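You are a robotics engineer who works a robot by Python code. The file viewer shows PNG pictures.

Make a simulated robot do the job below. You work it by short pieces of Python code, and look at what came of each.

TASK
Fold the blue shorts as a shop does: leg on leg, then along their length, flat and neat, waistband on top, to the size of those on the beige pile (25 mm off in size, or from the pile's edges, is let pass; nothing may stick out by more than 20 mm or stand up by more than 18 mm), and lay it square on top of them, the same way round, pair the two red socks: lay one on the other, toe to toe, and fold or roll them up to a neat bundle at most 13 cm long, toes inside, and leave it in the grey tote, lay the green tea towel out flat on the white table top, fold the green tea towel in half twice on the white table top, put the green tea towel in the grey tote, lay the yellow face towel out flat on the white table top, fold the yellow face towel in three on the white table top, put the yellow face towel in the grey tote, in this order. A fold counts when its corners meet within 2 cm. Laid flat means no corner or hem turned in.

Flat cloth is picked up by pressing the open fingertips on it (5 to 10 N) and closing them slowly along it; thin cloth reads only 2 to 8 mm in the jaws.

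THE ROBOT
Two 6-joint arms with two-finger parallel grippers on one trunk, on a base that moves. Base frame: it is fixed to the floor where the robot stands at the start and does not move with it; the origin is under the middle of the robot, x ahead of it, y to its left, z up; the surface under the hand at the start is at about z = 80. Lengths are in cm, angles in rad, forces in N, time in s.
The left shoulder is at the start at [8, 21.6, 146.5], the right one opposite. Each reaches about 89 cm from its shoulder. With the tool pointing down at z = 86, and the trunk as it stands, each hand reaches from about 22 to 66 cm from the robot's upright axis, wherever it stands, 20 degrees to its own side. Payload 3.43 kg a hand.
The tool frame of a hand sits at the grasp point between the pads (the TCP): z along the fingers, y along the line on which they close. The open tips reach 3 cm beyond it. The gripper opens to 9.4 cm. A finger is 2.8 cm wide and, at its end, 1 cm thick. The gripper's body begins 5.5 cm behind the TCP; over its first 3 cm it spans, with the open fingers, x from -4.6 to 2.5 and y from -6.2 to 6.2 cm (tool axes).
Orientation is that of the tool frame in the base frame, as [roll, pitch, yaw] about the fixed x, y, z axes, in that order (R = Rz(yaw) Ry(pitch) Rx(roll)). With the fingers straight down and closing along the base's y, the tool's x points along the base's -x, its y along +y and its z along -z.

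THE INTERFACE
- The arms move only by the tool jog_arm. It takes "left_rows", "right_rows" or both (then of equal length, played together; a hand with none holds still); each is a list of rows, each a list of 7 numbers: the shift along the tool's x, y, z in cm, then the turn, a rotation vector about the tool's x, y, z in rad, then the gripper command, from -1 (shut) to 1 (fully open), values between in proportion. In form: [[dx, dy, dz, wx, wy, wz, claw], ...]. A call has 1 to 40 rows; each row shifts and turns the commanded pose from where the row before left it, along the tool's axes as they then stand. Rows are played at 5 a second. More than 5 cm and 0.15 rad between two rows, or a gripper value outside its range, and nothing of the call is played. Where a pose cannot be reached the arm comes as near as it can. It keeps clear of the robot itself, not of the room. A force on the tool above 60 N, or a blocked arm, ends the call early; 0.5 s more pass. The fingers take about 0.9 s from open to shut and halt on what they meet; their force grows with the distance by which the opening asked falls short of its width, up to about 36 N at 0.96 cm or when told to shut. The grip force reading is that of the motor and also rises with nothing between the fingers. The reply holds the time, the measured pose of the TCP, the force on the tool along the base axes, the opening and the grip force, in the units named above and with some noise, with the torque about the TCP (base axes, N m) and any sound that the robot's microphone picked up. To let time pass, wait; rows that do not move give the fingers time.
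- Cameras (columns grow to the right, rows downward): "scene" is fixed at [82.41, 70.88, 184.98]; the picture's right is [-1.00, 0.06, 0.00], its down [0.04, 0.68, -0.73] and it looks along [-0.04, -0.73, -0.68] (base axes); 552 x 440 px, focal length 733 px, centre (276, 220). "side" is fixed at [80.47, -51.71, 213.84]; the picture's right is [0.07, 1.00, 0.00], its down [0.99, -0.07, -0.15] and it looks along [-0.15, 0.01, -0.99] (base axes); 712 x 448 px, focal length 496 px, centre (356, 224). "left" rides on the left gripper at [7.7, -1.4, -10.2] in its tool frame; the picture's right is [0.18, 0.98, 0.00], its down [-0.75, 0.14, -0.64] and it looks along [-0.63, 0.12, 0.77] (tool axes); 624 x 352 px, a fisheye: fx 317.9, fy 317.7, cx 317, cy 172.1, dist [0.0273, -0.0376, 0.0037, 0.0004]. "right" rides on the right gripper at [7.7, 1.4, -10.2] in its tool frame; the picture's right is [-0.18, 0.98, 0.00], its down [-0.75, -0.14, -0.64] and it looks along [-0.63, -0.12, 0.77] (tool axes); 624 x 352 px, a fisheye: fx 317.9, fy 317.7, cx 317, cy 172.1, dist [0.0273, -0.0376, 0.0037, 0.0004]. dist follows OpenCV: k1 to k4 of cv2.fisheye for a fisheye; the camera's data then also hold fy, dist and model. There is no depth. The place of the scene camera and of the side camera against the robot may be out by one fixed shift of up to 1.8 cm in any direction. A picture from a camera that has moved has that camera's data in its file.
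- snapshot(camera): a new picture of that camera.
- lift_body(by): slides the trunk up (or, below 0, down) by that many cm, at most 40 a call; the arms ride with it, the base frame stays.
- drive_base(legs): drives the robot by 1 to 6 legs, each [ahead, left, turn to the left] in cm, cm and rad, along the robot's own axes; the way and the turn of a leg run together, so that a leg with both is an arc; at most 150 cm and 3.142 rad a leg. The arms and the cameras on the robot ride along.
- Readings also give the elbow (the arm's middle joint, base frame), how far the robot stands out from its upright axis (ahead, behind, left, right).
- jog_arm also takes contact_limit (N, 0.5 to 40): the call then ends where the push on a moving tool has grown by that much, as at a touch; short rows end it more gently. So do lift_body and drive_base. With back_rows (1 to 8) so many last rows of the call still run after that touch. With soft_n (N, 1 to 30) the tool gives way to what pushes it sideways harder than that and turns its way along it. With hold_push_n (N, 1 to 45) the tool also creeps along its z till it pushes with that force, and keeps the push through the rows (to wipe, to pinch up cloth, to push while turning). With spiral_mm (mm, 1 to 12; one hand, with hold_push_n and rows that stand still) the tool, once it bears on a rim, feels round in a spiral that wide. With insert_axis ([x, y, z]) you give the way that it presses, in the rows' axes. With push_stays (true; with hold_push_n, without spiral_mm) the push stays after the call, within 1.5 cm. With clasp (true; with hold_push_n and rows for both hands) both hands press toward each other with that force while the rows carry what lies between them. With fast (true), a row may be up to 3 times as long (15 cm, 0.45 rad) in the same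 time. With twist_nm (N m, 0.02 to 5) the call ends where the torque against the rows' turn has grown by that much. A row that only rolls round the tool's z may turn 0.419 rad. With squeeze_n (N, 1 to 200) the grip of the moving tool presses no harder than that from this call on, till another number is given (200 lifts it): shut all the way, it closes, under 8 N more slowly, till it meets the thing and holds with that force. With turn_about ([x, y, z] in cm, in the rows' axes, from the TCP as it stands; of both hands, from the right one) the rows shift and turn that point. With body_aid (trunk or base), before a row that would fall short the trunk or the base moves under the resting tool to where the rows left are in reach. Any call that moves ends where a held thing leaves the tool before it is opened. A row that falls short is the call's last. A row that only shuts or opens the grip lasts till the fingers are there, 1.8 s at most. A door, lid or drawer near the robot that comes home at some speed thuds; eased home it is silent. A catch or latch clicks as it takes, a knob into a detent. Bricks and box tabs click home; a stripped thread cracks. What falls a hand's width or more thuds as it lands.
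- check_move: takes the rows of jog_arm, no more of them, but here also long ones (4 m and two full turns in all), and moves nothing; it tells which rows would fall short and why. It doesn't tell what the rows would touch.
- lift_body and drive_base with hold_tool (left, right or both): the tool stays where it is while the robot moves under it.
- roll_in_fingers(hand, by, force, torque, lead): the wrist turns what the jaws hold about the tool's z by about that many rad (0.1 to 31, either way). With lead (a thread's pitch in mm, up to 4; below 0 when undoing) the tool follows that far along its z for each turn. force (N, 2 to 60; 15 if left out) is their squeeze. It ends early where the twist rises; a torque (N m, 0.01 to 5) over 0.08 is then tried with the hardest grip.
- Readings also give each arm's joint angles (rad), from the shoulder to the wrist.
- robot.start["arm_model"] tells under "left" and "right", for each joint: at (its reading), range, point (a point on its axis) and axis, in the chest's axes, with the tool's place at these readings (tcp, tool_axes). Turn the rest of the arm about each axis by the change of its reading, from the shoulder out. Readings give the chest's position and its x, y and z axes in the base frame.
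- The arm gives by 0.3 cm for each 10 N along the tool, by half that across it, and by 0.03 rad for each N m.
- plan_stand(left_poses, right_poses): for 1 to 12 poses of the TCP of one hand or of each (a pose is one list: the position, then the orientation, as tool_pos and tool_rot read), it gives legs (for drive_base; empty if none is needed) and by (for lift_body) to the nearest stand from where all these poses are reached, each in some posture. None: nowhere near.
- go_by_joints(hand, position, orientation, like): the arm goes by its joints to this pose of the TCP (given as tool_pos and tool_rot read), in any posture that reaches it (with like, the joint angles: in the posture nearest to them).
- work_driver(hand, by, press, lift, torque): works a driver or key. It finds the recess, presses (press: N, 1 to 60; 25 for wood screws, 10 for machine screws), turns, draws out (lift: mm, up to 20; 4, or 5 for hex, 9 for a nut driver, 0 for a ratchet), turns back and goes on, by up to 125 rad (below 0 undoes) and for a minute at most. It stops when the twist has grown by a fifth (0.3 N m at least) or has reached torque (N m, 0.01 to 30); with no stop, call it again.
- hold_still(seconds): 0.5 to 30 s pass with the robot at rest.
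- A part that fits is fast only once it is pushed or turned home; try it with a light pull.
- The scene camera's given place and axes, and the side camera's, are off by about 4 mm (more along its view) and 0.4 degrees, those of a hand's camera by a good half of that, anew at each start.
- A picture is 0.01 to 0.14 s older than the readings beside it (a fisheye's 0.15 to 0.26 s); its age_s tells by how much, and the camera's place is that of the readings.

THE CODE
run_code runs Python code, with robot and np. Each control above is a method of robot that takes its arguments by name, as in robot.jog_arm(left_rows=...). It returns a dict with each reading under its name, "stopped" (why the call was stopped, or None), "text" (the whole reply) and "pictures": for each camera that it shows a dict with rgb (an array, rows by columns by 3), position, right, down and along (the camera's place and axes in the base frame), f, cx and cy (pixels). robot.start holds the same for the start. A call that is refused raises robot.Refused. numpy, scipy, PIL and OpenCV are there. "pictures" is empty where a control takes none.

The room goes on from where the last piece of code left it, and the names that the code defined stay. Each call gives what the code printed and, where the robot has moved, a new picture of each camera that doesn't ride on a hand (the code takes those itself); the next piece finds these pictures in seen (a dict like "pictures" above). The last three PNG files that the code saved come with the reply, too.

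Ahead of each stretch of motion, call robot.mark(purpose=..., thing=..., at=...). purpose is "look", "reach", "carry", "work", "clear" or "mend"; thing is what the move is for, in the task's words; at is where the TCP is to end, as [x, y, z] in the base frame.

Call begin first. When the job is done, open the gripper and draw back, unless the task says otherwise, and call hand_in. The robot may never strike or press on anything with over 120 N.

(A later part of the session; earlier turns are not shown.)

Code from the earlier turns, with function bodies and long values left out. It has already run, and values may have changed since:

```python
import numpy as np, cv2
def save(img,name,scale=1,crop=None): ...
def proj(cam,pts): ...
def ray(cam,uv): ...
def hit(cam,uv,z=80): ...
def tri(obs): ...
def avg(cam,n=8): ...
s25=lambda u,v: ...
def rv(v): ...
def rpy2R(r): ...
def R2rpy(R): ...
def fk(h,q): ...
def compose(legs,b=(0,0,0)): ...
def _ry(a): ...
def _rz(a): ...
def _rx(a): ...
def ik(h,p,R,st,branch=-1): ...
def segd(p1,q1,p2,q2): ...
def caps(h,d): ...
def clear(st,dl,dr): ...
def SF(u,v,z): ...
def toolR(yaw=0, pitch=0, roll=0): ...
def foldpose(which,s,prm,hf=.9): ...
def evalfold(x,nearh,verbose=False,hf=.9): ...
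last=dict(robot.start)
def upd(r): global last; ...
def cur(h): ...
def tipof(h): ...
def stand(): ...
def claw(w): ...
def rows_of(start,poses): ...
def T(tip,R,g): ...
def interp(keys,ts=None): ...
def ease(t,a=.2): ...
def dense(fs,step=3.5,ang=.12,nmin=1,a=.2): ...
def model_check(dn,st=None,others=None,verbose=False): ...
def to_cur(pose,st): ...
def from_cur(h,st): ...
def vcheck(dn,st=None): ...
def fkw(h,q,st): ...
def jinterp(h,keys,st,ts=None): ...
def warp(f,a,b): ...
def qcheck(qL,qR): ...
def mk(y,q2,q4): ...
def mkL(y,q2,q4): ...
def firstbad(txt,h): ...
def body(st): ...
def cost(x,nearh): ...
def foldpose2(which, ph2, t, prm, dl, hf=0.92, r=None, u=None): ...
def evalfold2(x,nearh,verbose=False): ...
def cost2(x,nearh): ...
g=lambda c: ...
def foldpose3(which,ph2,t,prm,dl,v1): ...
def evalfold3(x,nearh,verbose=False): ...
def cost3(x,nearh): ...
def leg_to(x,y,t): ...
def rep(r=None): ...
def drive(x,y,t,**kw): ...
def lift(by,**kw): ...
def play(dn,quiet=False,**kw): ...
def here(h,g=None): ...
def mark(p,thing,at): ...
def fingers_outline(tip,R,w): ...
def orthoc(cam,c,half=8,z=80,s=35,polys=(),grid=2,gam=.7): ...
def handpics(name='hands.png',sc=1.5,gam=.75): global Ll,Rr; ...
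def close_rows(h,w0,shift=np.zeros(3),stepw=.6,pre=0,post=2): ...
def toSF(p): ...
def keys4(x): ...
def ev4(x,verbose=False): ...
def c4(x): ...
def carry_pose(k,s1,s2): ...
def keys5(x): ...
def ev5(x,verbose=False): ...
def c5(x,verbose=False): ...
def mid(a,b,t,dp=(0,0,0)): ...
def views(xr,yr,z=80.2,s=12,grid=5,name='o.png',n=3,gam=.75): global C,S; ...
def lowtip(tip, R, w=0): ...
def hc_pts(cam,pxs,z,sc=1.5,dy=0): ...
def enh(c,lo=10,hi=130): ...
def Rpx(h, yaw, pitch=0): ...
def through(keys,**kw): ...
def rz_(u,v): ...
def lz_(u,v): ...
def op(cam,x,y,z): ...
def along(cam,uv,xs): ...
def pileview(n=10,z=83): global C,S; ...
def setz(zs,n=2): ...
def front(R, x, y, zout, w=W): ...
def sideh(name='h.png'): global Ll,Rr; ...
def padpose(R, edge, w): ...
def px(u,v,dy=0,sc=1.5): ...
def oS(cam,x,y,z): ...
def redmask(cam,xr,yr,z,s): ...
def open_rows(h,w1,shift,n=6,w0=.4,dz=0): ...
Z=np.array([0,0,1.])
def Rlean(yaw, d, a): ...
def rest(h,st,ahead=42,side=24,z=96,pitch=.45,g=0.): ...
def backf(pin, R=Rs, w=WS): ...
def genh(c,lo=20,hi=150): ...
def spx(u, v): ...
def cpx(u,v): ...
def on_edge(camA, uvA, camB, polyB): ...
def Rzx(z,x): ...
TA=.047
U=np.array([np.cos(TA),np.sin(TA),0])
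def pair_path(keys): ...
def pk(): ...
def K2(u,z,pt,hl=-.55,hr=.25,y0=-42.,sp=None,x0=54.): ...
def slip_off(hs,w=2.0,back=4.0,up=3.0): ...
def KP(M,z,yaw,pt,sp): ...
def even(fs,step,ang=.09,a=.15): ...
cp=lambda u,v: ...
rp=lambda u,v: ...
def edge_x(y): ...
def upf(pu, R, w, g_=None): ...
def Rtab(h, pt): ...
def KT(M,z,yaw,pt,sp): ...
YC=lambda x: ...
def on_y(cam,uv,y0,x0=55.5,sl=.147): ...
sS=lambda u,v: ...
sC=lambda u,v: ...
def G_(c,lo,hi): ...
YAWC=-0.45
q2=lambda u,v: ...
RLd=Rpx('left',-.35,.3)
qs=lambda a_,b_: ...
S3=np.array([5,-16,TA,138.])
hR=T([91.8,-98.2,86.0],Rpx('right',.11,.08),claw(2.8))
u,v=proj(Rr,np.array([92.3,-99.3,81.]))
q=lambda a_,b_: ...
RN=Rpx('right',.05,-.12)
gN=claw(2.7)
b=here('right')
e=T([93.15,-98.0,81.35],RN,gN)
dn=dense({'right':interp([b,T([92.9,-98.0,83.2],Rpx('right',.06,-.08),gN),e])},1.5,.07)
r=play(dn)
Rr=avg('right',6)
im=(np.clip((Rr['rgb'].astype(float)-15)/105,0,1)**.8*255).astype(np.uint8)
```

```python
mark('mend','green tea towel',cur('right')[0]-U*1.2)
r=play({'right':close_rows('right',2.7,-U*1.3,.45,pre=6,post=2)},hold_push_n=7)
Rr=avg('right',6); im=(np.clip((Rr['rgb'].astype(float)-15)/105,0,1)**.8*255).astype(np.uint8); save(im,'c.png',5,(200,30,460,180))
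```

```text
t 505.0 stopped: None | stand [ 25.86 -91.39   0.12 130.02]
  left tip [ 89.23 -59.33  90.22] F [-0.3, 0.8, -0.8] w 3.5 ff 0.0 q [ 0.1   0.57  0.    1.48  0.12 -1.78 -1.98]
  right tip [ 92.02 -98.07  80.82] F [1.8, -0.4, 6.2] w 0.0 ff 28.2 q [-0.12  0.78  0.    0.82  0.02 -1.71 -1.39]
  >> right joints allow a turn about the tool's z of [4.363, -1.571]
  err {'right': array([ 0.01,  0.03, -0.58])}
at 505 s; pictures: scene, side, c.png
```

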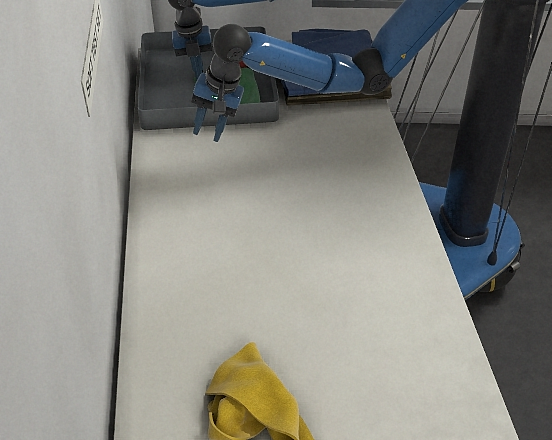

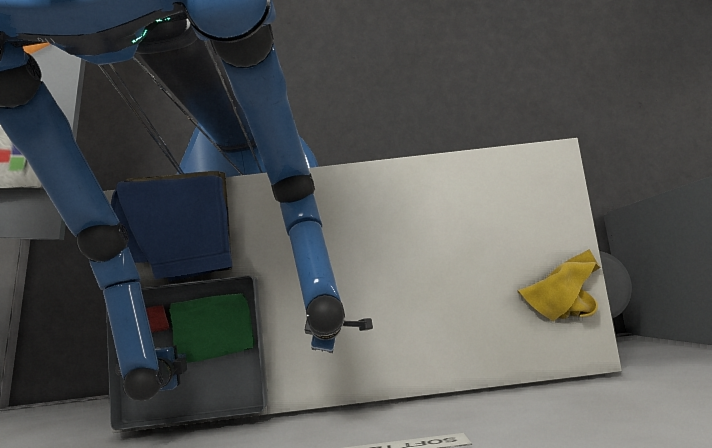

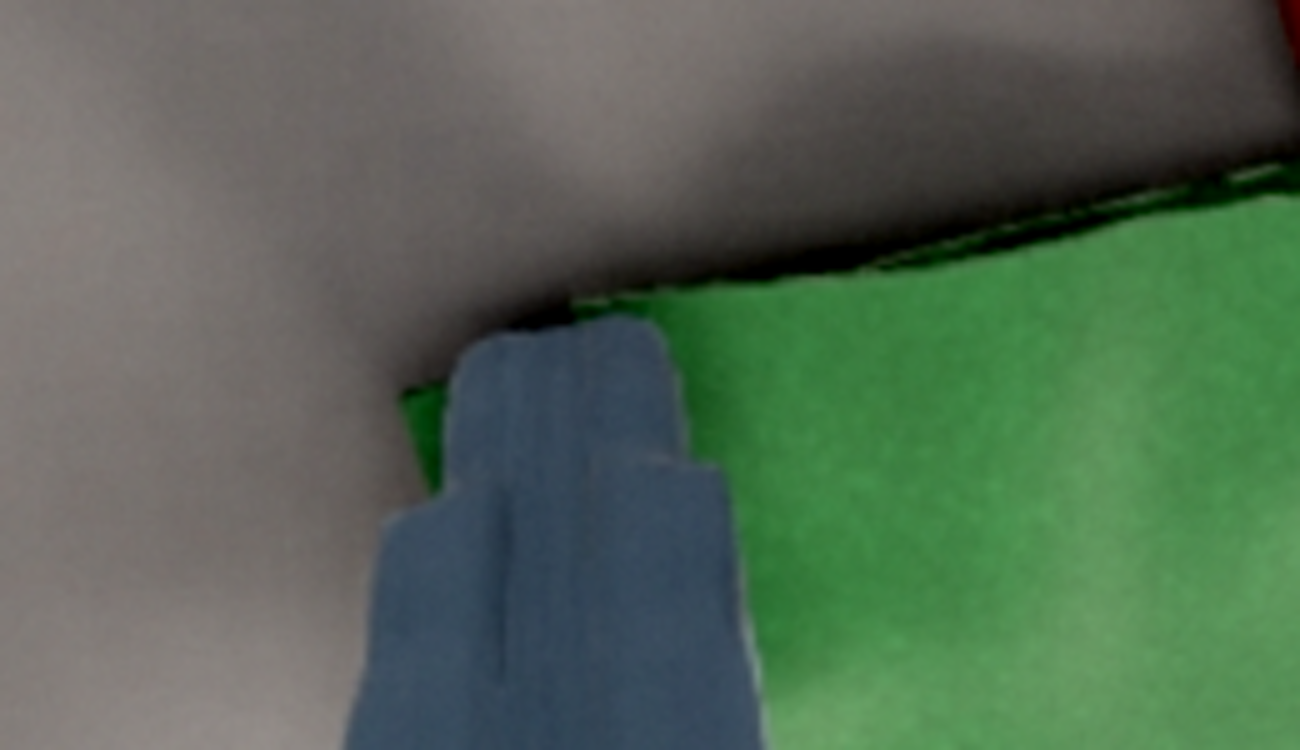

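```python
Rr=avg('right',12); im=(np.clip((Rr['rgb'].astype(float)-10)/95,0,1)**.7*255).astype(np.uint8); save(im,'c.png',20,(270,75,340,135))
q=lambda a_,b_:(200+a_/5-.4,30+b_/5-.4)
for n,uv,zs in (('tab',q(400,393),(80.3,80.45,80.6)),('top',q(572,298),(80.75,80.85,81.0))):
    print(n,[hit(Rr,uv,z).round(2) for z in zs])
```

```text
tab [array([ 93.7 , -98.84,  80.3 ]), array([ 93.69, -98.91,  80.45]), array([ 93.68, -98.99,  80.6 ])]
top [array([ 91.93, -99.72,  80.75]), array([ 91.94, -99.76,  80.85]), array([ 91.94, -99.83,  81.  ])]
at 505 s; pictures: c.png
```

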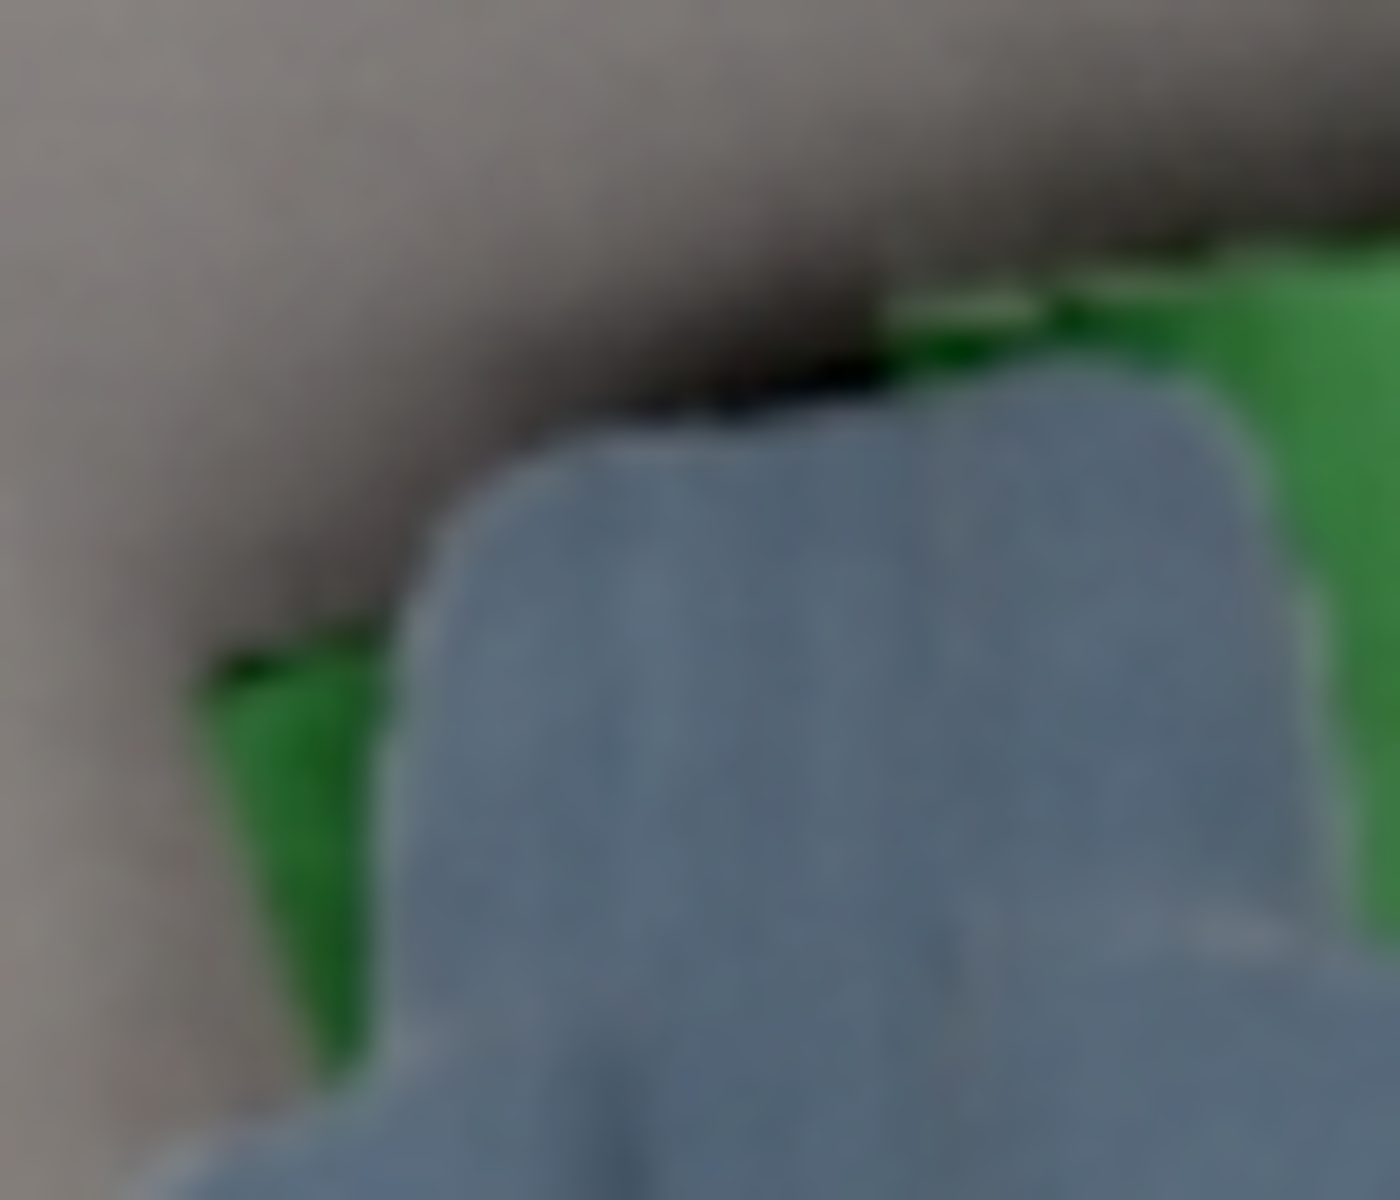

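```python
a=here('left'); b=here('right')
RP=Rpx('right',.05,-.03)
PL=np.array([90.3,-86.0,81.5])
kL=[a,T([89.3,-73,90.3],Rpx('left',-.3,.3),claw(2.0)),T([89.3,-83,87.5],RLd,-1.),T(lowtip(PL,RLd),RLd,-1.)]
kR=[b,(b[0]+Z*1.8,b[1],-1.),T([93.15,-97.7,82.6],RP,-1.),T([93.2,-97.7,81.3],RP,-1.)]
dn=dense({'left':interp(kL),'right':interp(kR,[0,.3,.65,1])},3.2,.1)
print(len(dn['left']),model_check(dn)); print([(k[0]+3*k[1][:,2]).round(1) for k in dn['left']])
mark('mend','green tea towel',dn['left'][-1][0])
r=play(dn)
Rr=avg('right',6); im=(np.clip((Rr['rgb'].astype(float)-10)/95,0,1)**.7*255).astype(np.uint8); save(im,'c.png',5,(200,30,500,180))
```

```text
14 ((np.float64(0.22), 'left', 3, array([-0.03,  0.54,  0.  ,  1.52,  0.1 , -1.79, -1.89]), np.float64(-13.9)), (np.float64(3.1), 'Lgb-Rgb', 13))
[array([ 89.2, -59.8,  90.2]), array([ 89.2, -61.3,  90.2]), array([ 89.3, -63.8,  90.3]), array([ 89.3, -66.5,  90.3]), array([ 89.3, -69.3,  90.3]), array([ 89.3, -72. ,  90.3]), array([ 89.3, -74.7,  90.2]), array([ 89.3, -77.7,  89.7]), array([ 89.3, -80.4,  88.8]), array([ 89.3, -82.7,  87.7]), array([ 89.5, -84.3,  86.1]), array([ 89.9, -85.4,  83.9]), array([ 90.2, -85.9,  82.3]), array([ 90.3, -86. ,  81.7])]
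t 508.8 stopped: None | stand [ 25.93 -91.42   0.12 130.02]
  left tip [ 90.26 -85.91  81.69] F [-0.4, 0.5, 0.7] w 0.0 ff 28.1 q [-0.38  0.56  0.    1.21  0.02 -1.48 -1.65]
  right tip [ 93.05 -97.78  80.9 ] F [-0.4, 0.6, 1.5] w 0.0 ff 28.2 q [-0.13  0.76  0.    0.87  0.   -1.67 -1.38]
  >> left joints allow a turn about the tool's z of [1.222, -4.538]
  >> right joints allow a turn about the tool's z of [4.363, -1.571]
  err {'left': array([-0.04,  0.08, -0.04]), 'right': array([-0.12, -0.05, -0.4 ])}
at 509 s; pictures: scene, side, c.png
```

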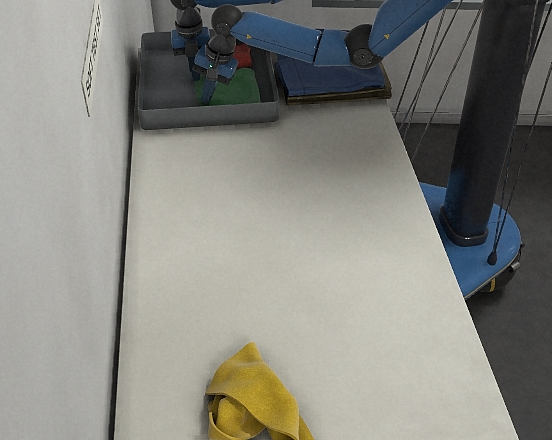

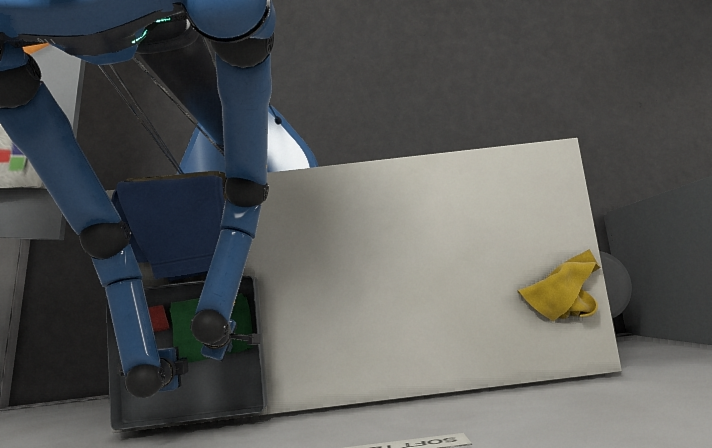

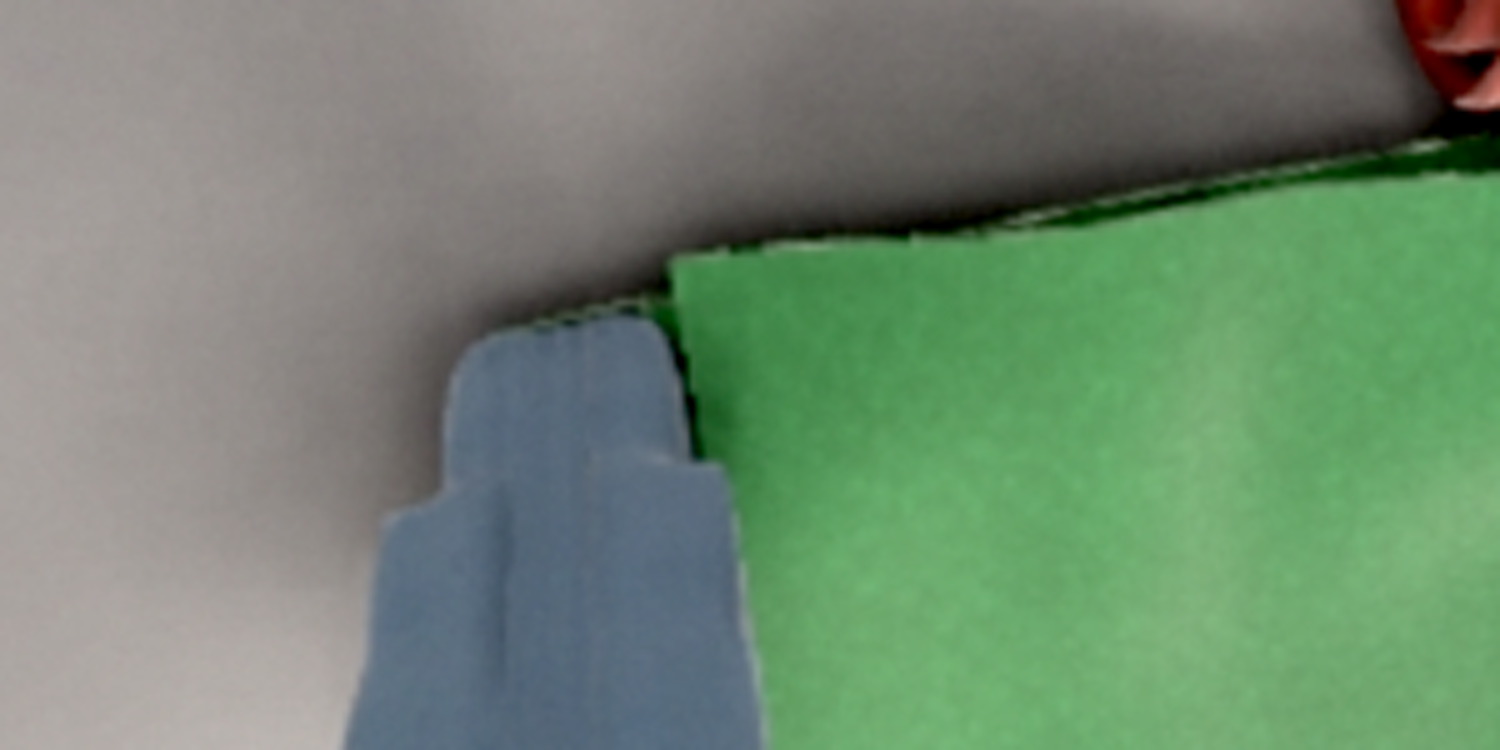

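```python
pl,Rl=cur('left'); pr,Rr_=cur('right'); pr=pr+U*.45
dv=np.array([-.3,1.25,0]); n=5
d={'left':[(pl,Rl,-1.)]*8+[(pl+dv*i/n,_rz(.09*i/n)@Rl,-1.) for i in range(1,n+1)]+[(pl+dv,_rz(.09)@Rl,-1.)],'right':[(pr,Rr_,-1.)]*(9+n)}
mark('mend','green tea towel',pl+dv)
r=play(d,hold_push_n=6)
Rr=avg('right',10); im=(np.clip((Rr['rgb'].astype(float)-10)/95,0,1)**.7*255).astype(np.uint8); save(im,'c.png',4,(200,30,560,230))
handpics()
```

```text
t 511.9 stopped: None | stand [ 25.77 -91.44   0.12 130.03]
  left tip [ 90.31 -84.91  81.05] F [0.0, -5.7, 5.6] w 0.0 ff 27.5 q [-0.37  0.55  0.    1.21  0.   -1.45 -1.57]
  right tip [ 93.43 -97.69  80.7 ] F [-0.4, 1.7, 6.9] w 0.0 ff 28.1 q [-0.13  0.78  0.    0.83  0.   -1.64 -1.38]
  >> left joints allow a turn about the tool's z of [1.396, -4.538]
  >> right joints allow a turn about the tool's z of [4.363, -1.571]
  err {'left': array([ 0.3 , -0.3 , -0.65]), 'right': array([-0.07,  0.05, -0.2 ])}
at 512 s; pictures: scene, side, c.png, hands.png
```

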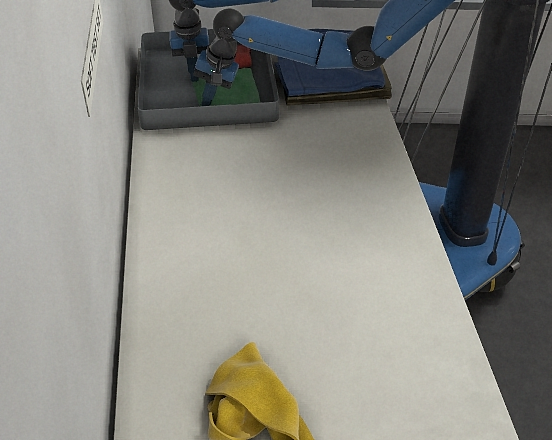

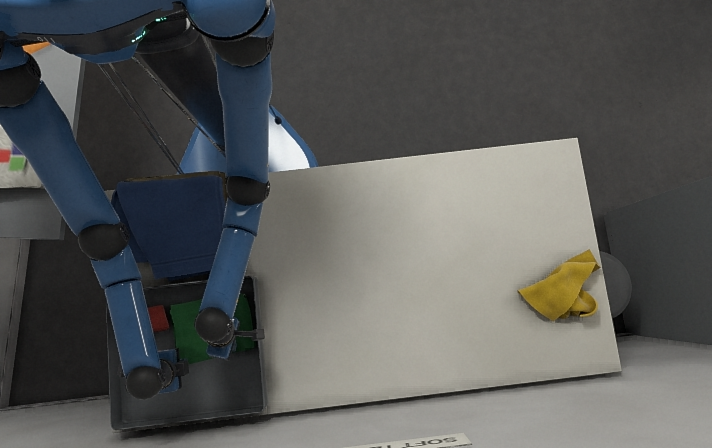

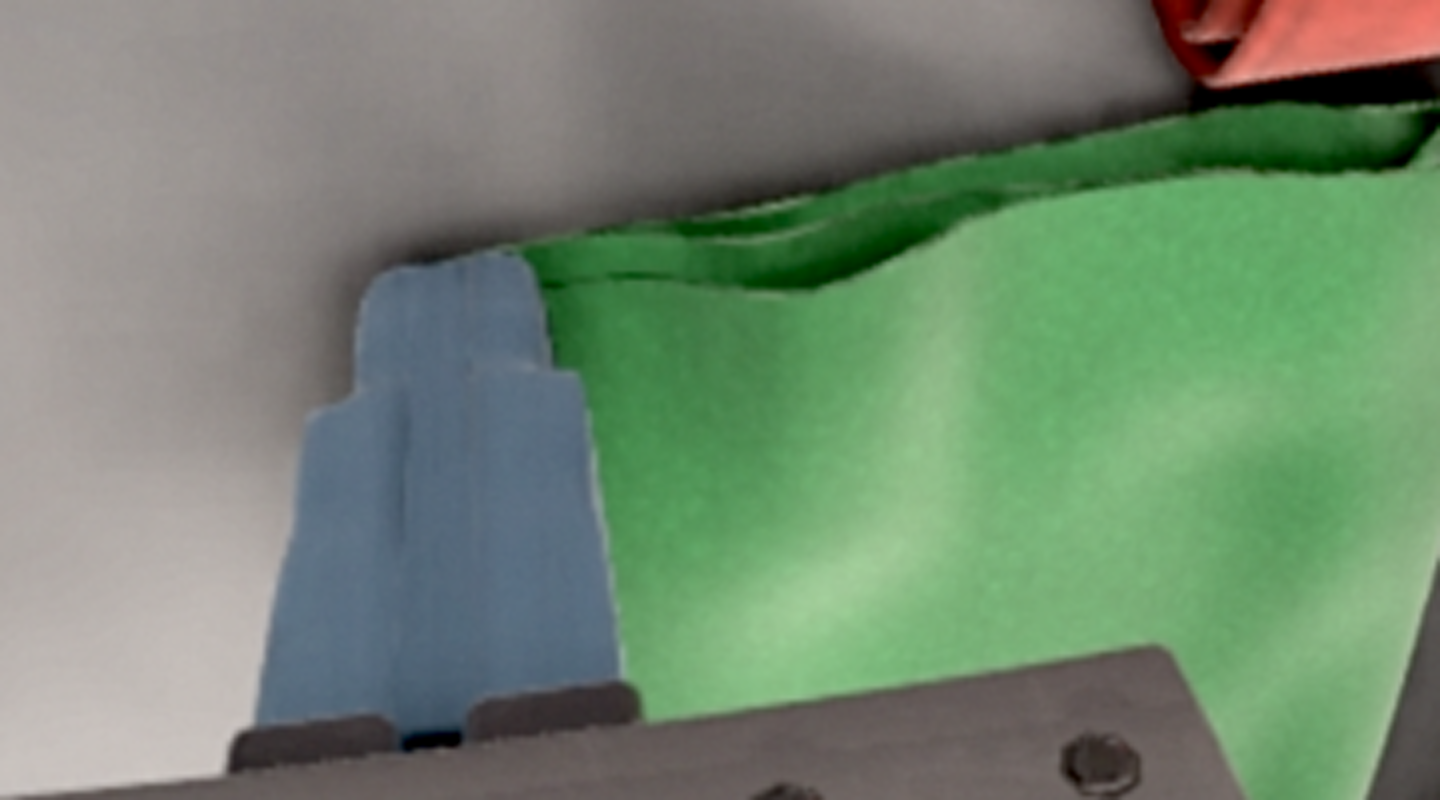

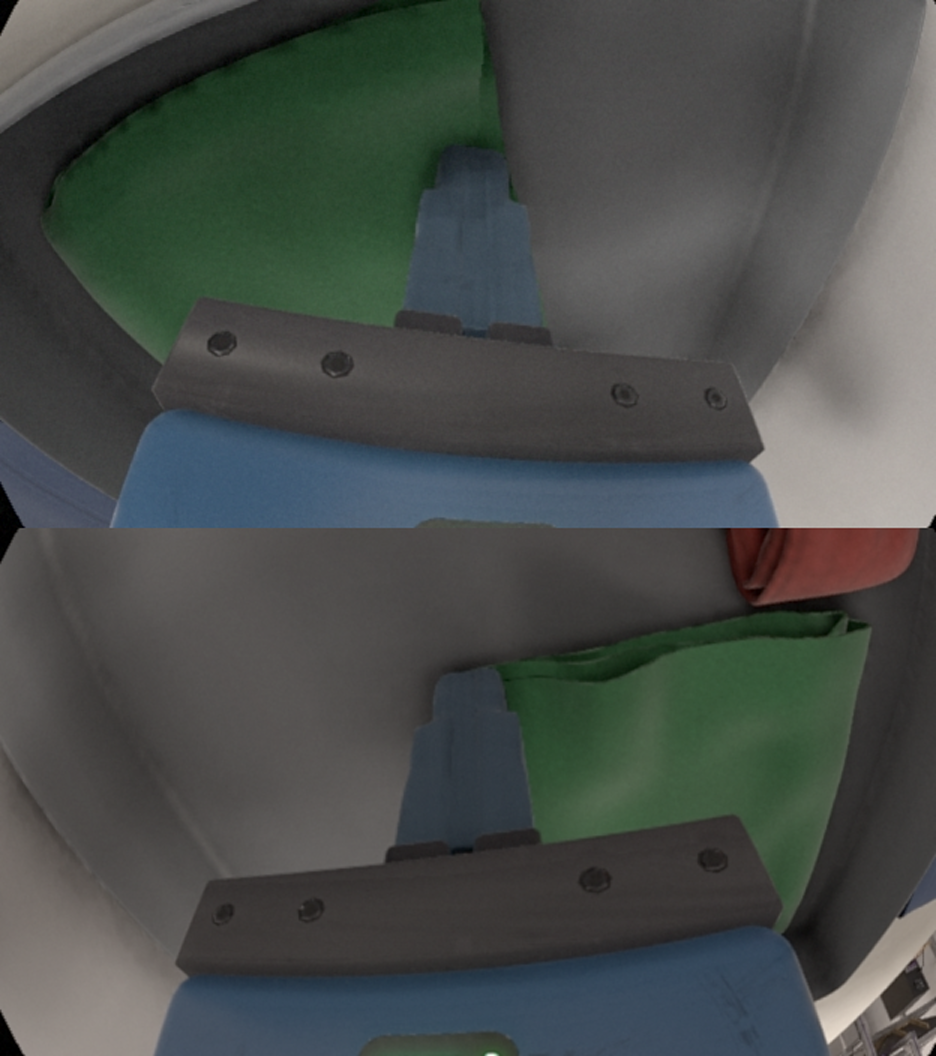

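```python
a=here('left'); b=here('right')
hovL=to_cur(T([70.5,12.0,99],Rpx('left',YAWC+.15,.3),claw(3.6)),S3)
kL=[a,(a[0]+Z*.3,a[1],-1.),(a[0]+np.array([0,.8,4.5]),a[1],-1.),T([89.5,-78,90.3],Rpx('left',-.22,.3),claw(2)),hovL]
kR=[b,(b[0]+Z*2+U*.4,b[1],-1.),T([92.8,-98.5,86.5],Rpx('right',.05,.1),claw(3.5)),T([91.8,-99.3,88],Rpx('right',.05,.2),claw(5.5))]
dn=dense({'left':interp(kL,[0,.1,.27,.5,1]),'right':interp(kR,[0,.15,.55,1])},3.6,.1)
print(len(dn['left']),model_check(dn)); print([(k[0]+3*k[1][:,2]).round(1) for k in dn['left']])
mark('clear','green tea towel',dn['left'][-1][0])
r=play(dn)
Rr=avg('right',12); im=(np.clip((Rr['rgb'].astype(float)-10)/110,0,1)**.7*255).astype(np.uint8); save(im,'c.png',4,(220,0,580,230))
views((70,100),(-108,-74),80.8,24,5,n=10)
```

```text
14 ((np.float64(0.19), 'right', 9, array([-0.12,  0.6 ,  0.  ,  1.36, -0.03, -1.81, -1.39]), np.float64(-10.8)), (np.float64(4.2), 'Lgb-Rgb', 1))
[array([ 90.3, -84.9,  81.1]), array([ 90.3, -84.9,  81.2]), array([ 90.3, -84.8,  82. ]), array([ 90.3, -84.4,  84.5]), array([ 90.2, -83.4,  86.8]), array([ 89.8, -80.9,  89.1]), array([ 89.5, -78. ,  90.3]), array([ 89.4, -75.2,  90.5]), array([ 89.3, -72.1,  90.7]), array([ 89.3, -68.8,  90.9]), array([ 89.2, -65.3,  91. ]), array([ 89.2, -61.9,  91. ]), array([ 89.2, -59.8,  91. ]), array([ 89.2, -59.1,  91. ])]
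t 515.1 stopped: None | stand [ 25.93 -91.42   0.12 130.03]
  left tip [ 89.16 -58.84  90.72] F [0.6, -1.5, -1.4] w 3.56 ff 0.0 q [ 0.11  0.57  0.    1.49  0.13 -1.8  -1.97]
  right tip [ 91.83 -99.38  87.7 ] F [-0.4, 0.0, 0.0] w 5.5 ff 0.0 q [-0.13  0.55  0.    1.46 -0.04 -1.8  -1.4 ]
  >> left joints allow a turn about the tool's z of [0.873, -4.887]
  >> right joints allow a turn about the tool's z of [4.363, -1.571]
  err {'left': array([-0.03,  0.21, -0.31]), 'right': array([ 0.04, -0.07, -0.3 ])}
at 515 s; pictures: scene, side, c.png, o.png
```

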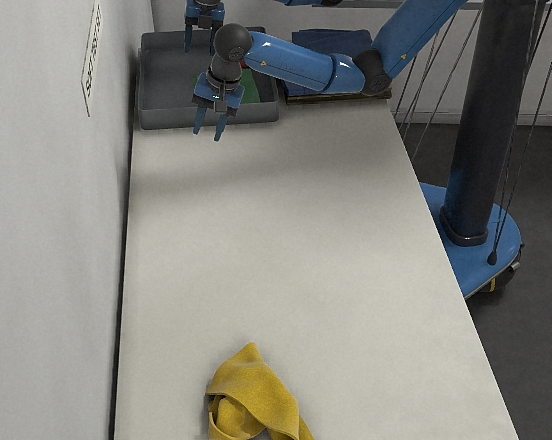

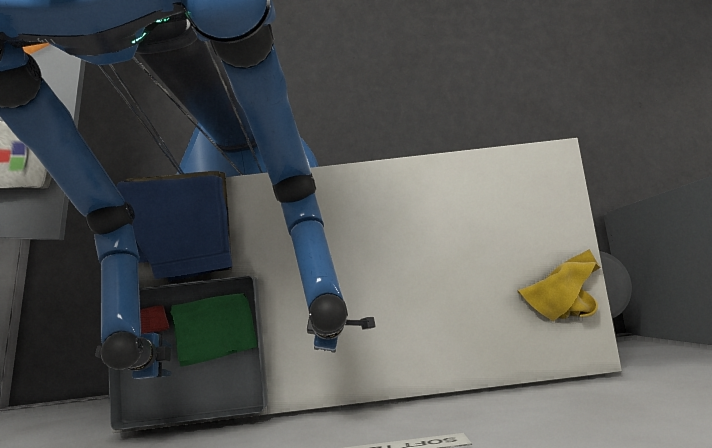

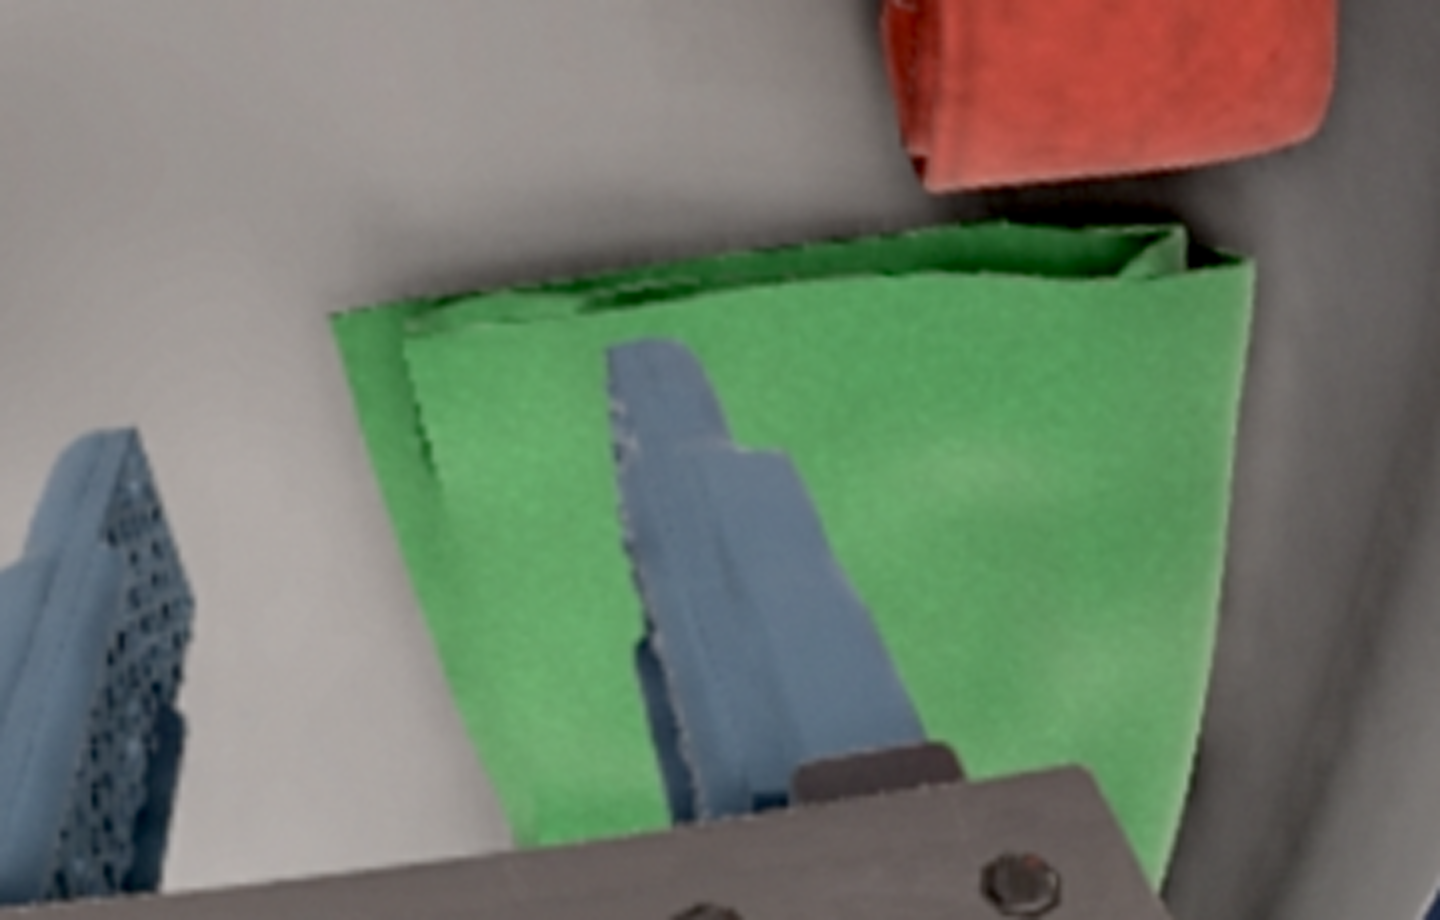

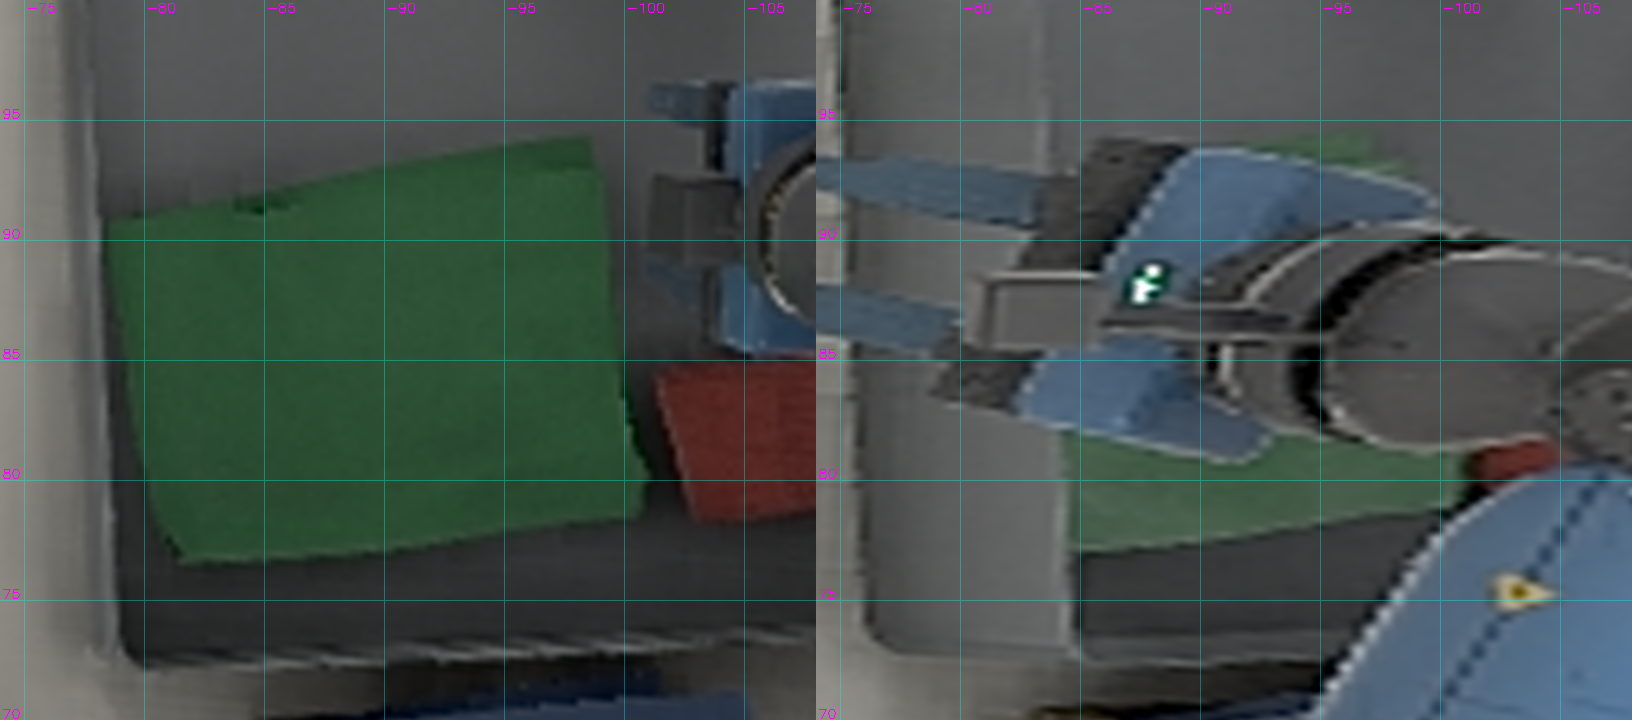

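```python
mark('reach','yellow face towel',[70,12,102])
r=lift(8)
r=drive(5,-16,TA)
handpics()
```

```text
t 516.6 stopped: None | stand [ 25.93 -91.4    0.12 137.97]
  left tip [ 89.21 -58.88  98.64] F [0.4, -0.3, 0.5] w 3.56 ff 0.0 q [ 0.11  0.57  0.    1.49  0.13 -1.79 -1.97]
  right tip [ 91.79 -99.33  95.67] F [0.6, 0.0, 0.0] w 5.5 ff 0.1 q [-0.13  0.55  0.    1.46 -0.04 -1.8  -1.4 ]
t 521.4 stopped: None | stand [  5.08 -16.36   0.04 137.98]
  left tip [70.39 11.8  98.7 ] F [-0.7, -0.5, -0.2] w 3.56 ff 0.0 q [ 0.11  0.57  0.    1.49  0.13 -1.8  -1.97]
  right tip [ 70.3  -28.76  95.76] F [-0.4, 0.5, 0.6] w 5.5 ff 0.1 q [-0.13  0.55  0.    1.46 -0.04 -1.8  -1.4 ]
at 521 s; pictures: scene, side, hands.png
```

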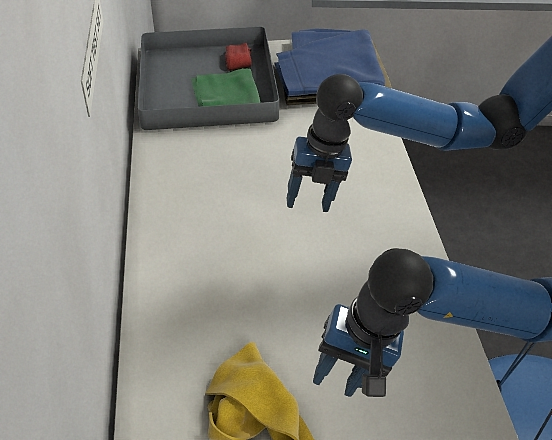

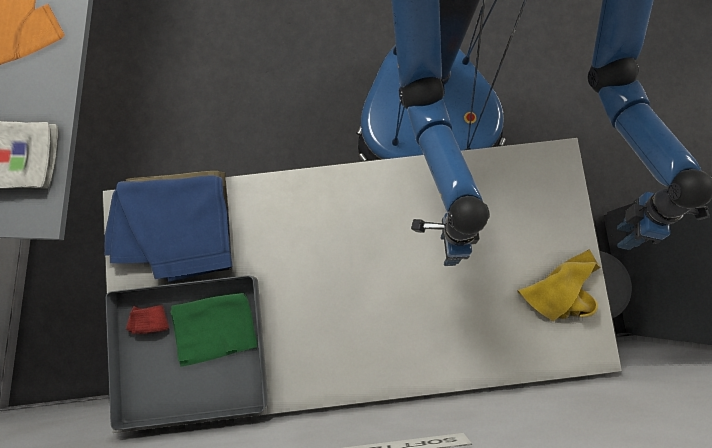

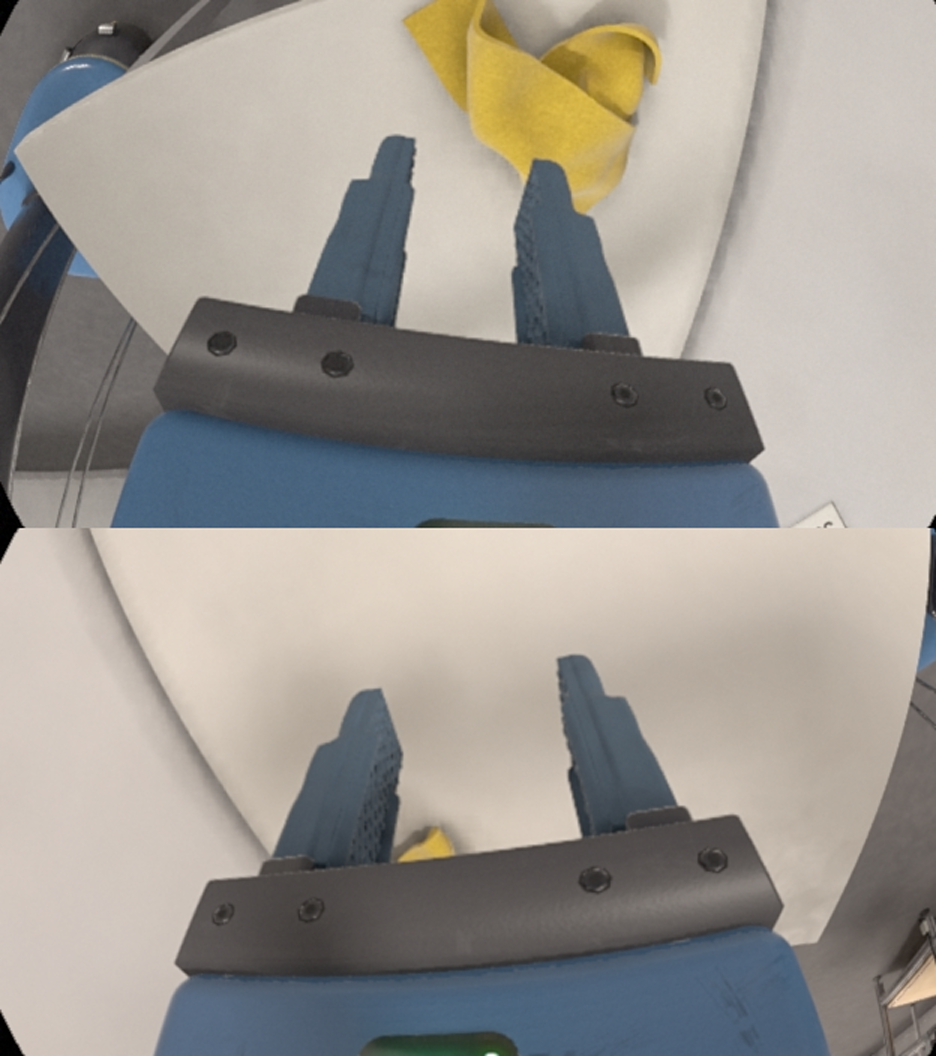

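```python
Ll=avg('left',8); S=avg('side',8)
save(Ll['rgb'],'c.png',7,(255,0,455,150))
print('C',hit(Ll,px(402,20),80.3).round(2),tri([(Ll,px(402,20)),(S,sS(797,90))]))
print('hem pts',[hit(Ll,px(*uv),80.3).round(2) for uv in ((430,2),(435,65),(466,110))])
print('fold top',tri([(Ll,px(470,25)),(S,sS(862,230))]),tri([(Ll,px(472,135)),(S,sS(560,222))]))
```

```text
C [70.96 12.41 80.3 ] (array([71.02298326, 12.32694555, 79.95421684]), [np.float64(0.030161371207599832), np.float64(0.03016137120760907)])
hem pts [array([72.92, 13.25, 80.3 ]), array([72.64,  8.78, 80.3 ]), array([74.39,  4.83, 80.3 ])]
fold top (array([74.88241313, 12.03717445, 82.91195337]), [np.float64(0.19429645861361128), np.float64(0.19429645861360545)]) (array([74.17324513,  4.17262342, 82.85255761]), [np.float64(0.13959748618944715), np.float64(0.13959748618943768)])
at 521 s; pictures: c.png
```

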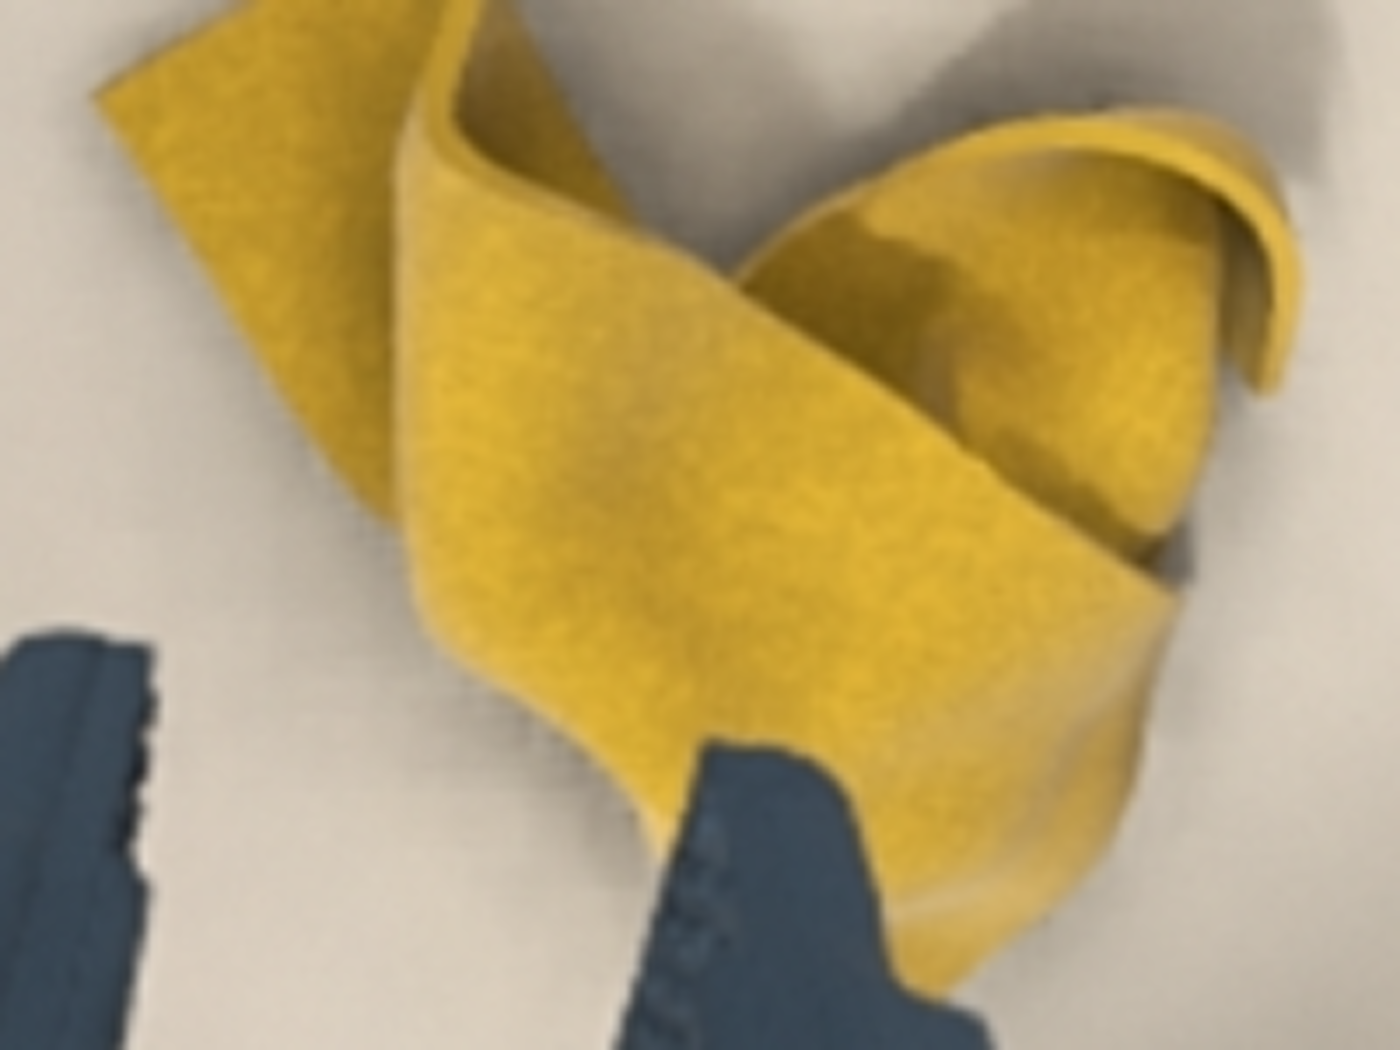

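```python
st=stand()
Cc=np.array([71.0,12.35,80.]); yw=-.38; dC=np.array([np.cos(yw),np.sin(yw),0]); wC=4.7; gC=claw(wC)
RC=Rpx('left',yw,.07); cen=Cc+dC*1.15
a=here('left'); b=here('right')
kL=[a,T(cen-dC*2.2+Z*8,Rpx('left',yw,.16),gC),T(cen-dC*2.0+Z*2.8,Rpx('left',yw,.1),gC),T(cen-dC*1.3+Z*1.45,RC,gC),T(cen+Z*.95,RC,gC)]
hd=.85; RW=Rzx([np.cos(hd),np.sin(hd),0],[0,0,-1])
WR=T([48,-29,99],RW,claw(3.2))
print(ik('right',WR[0],WR[1],st)[:2], last['right_joint angles'])
fR=jinterp('right',[b,WR],st)
dn=dense({'left':interp(kL,[0,.35,.62,.8,1]),'right':fR},3.6,.13)
print(len(dn['left']),model_check(dn)); print(vcheck(dn))
print([(k[0]+3*k[1][:,2]).round(1) for k in dn['right']])
print([round((k[0]+k[1]@np.array([7.7,1.4,-10.2]))[2],1) for k in dn['right']])
HL=T([64,-8,126],Rpx('left',-.55,1.1),-1.)
print(model_check({'left':[HL],'right':[WR]}))
```

```text
(array([ 0.50142878, -0.41088058,  0.        ,  1.96299132,  1.5758342 , -1.30747585, -1.59014907]), np.float64(0.6026386847124072)) [-0.126, 0.545, 0.0, 1.457, -0.042, -1.805, -1.396]
18 ((np.float64(0.06), 'left', 17, array([ 0.08,  0.82,  0.  ,  0.49,  0.04, -1.25, -2.08]), np.float64(-0.6)), (np.float64(1.8), 'Rfa-col', 17))
right hand would fall short: row 16, 17 (row 16: the arm would meet the robot's body; short by 0.9 cm and 0.052 rad; the last pose is in reach with the trunk moved by -20.0 cm; with body_aid the robot looks for a place from which the rows are in reach)
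[array([ 70.1, -28.8,  95.4]), array([ 69.4, -28.8,  94.4]), array([ 68.3, -28.9,  93. ]), array([ 66.6, -28.8,  91.2]), array([ 64.8, -28.6,  89.8]), array([ 63. , -28.4,  88.9]), array([ 61.1, -28. ,  88.3]), array([ 59.4, -27.7,  88.2]), array([ 57.7, -27.4,  88.4]), array([ 56.1, -27.1,  89.1]), array([ 54.6, -26.9,  90.1]), array([ 53.2, -26.9,  91.3]), array([ 51.8, -27.1,  92.9]), array([ 50.6, -27.4,  94.6]), array([ 49.5, -28. ,  96.4]), array([ 48.6, -28.5,  97.8]), array([ 48.2, -28.9,  98.7]), array([ 48., -29.,  99.])]
[np.float64(108.0), np.float64(106.7), np.float64(104.6), np.float64(102.0), np.float64(99.4), np.float64(97.2), np.float64(95.2), np.float64(93.5), np.float64(92.1), np.float64(91.1), np.float64(90.4), np.float64(90.0), np.float64(89.8), np.float64(90.0), np.float64(90.4), np.float64(90.9), np.float64(91.2), np.float64(91.3)]
((np.float64(0.25), 'left', 0, array([-0.12,  0.49,  0.  ,  2.32,  0.43, -1.74, -1.72]), np.float64(-34.2)), (np.float64(1.8), 'Rfa-col', 0))
at 521 s; pictures: scene, side
```

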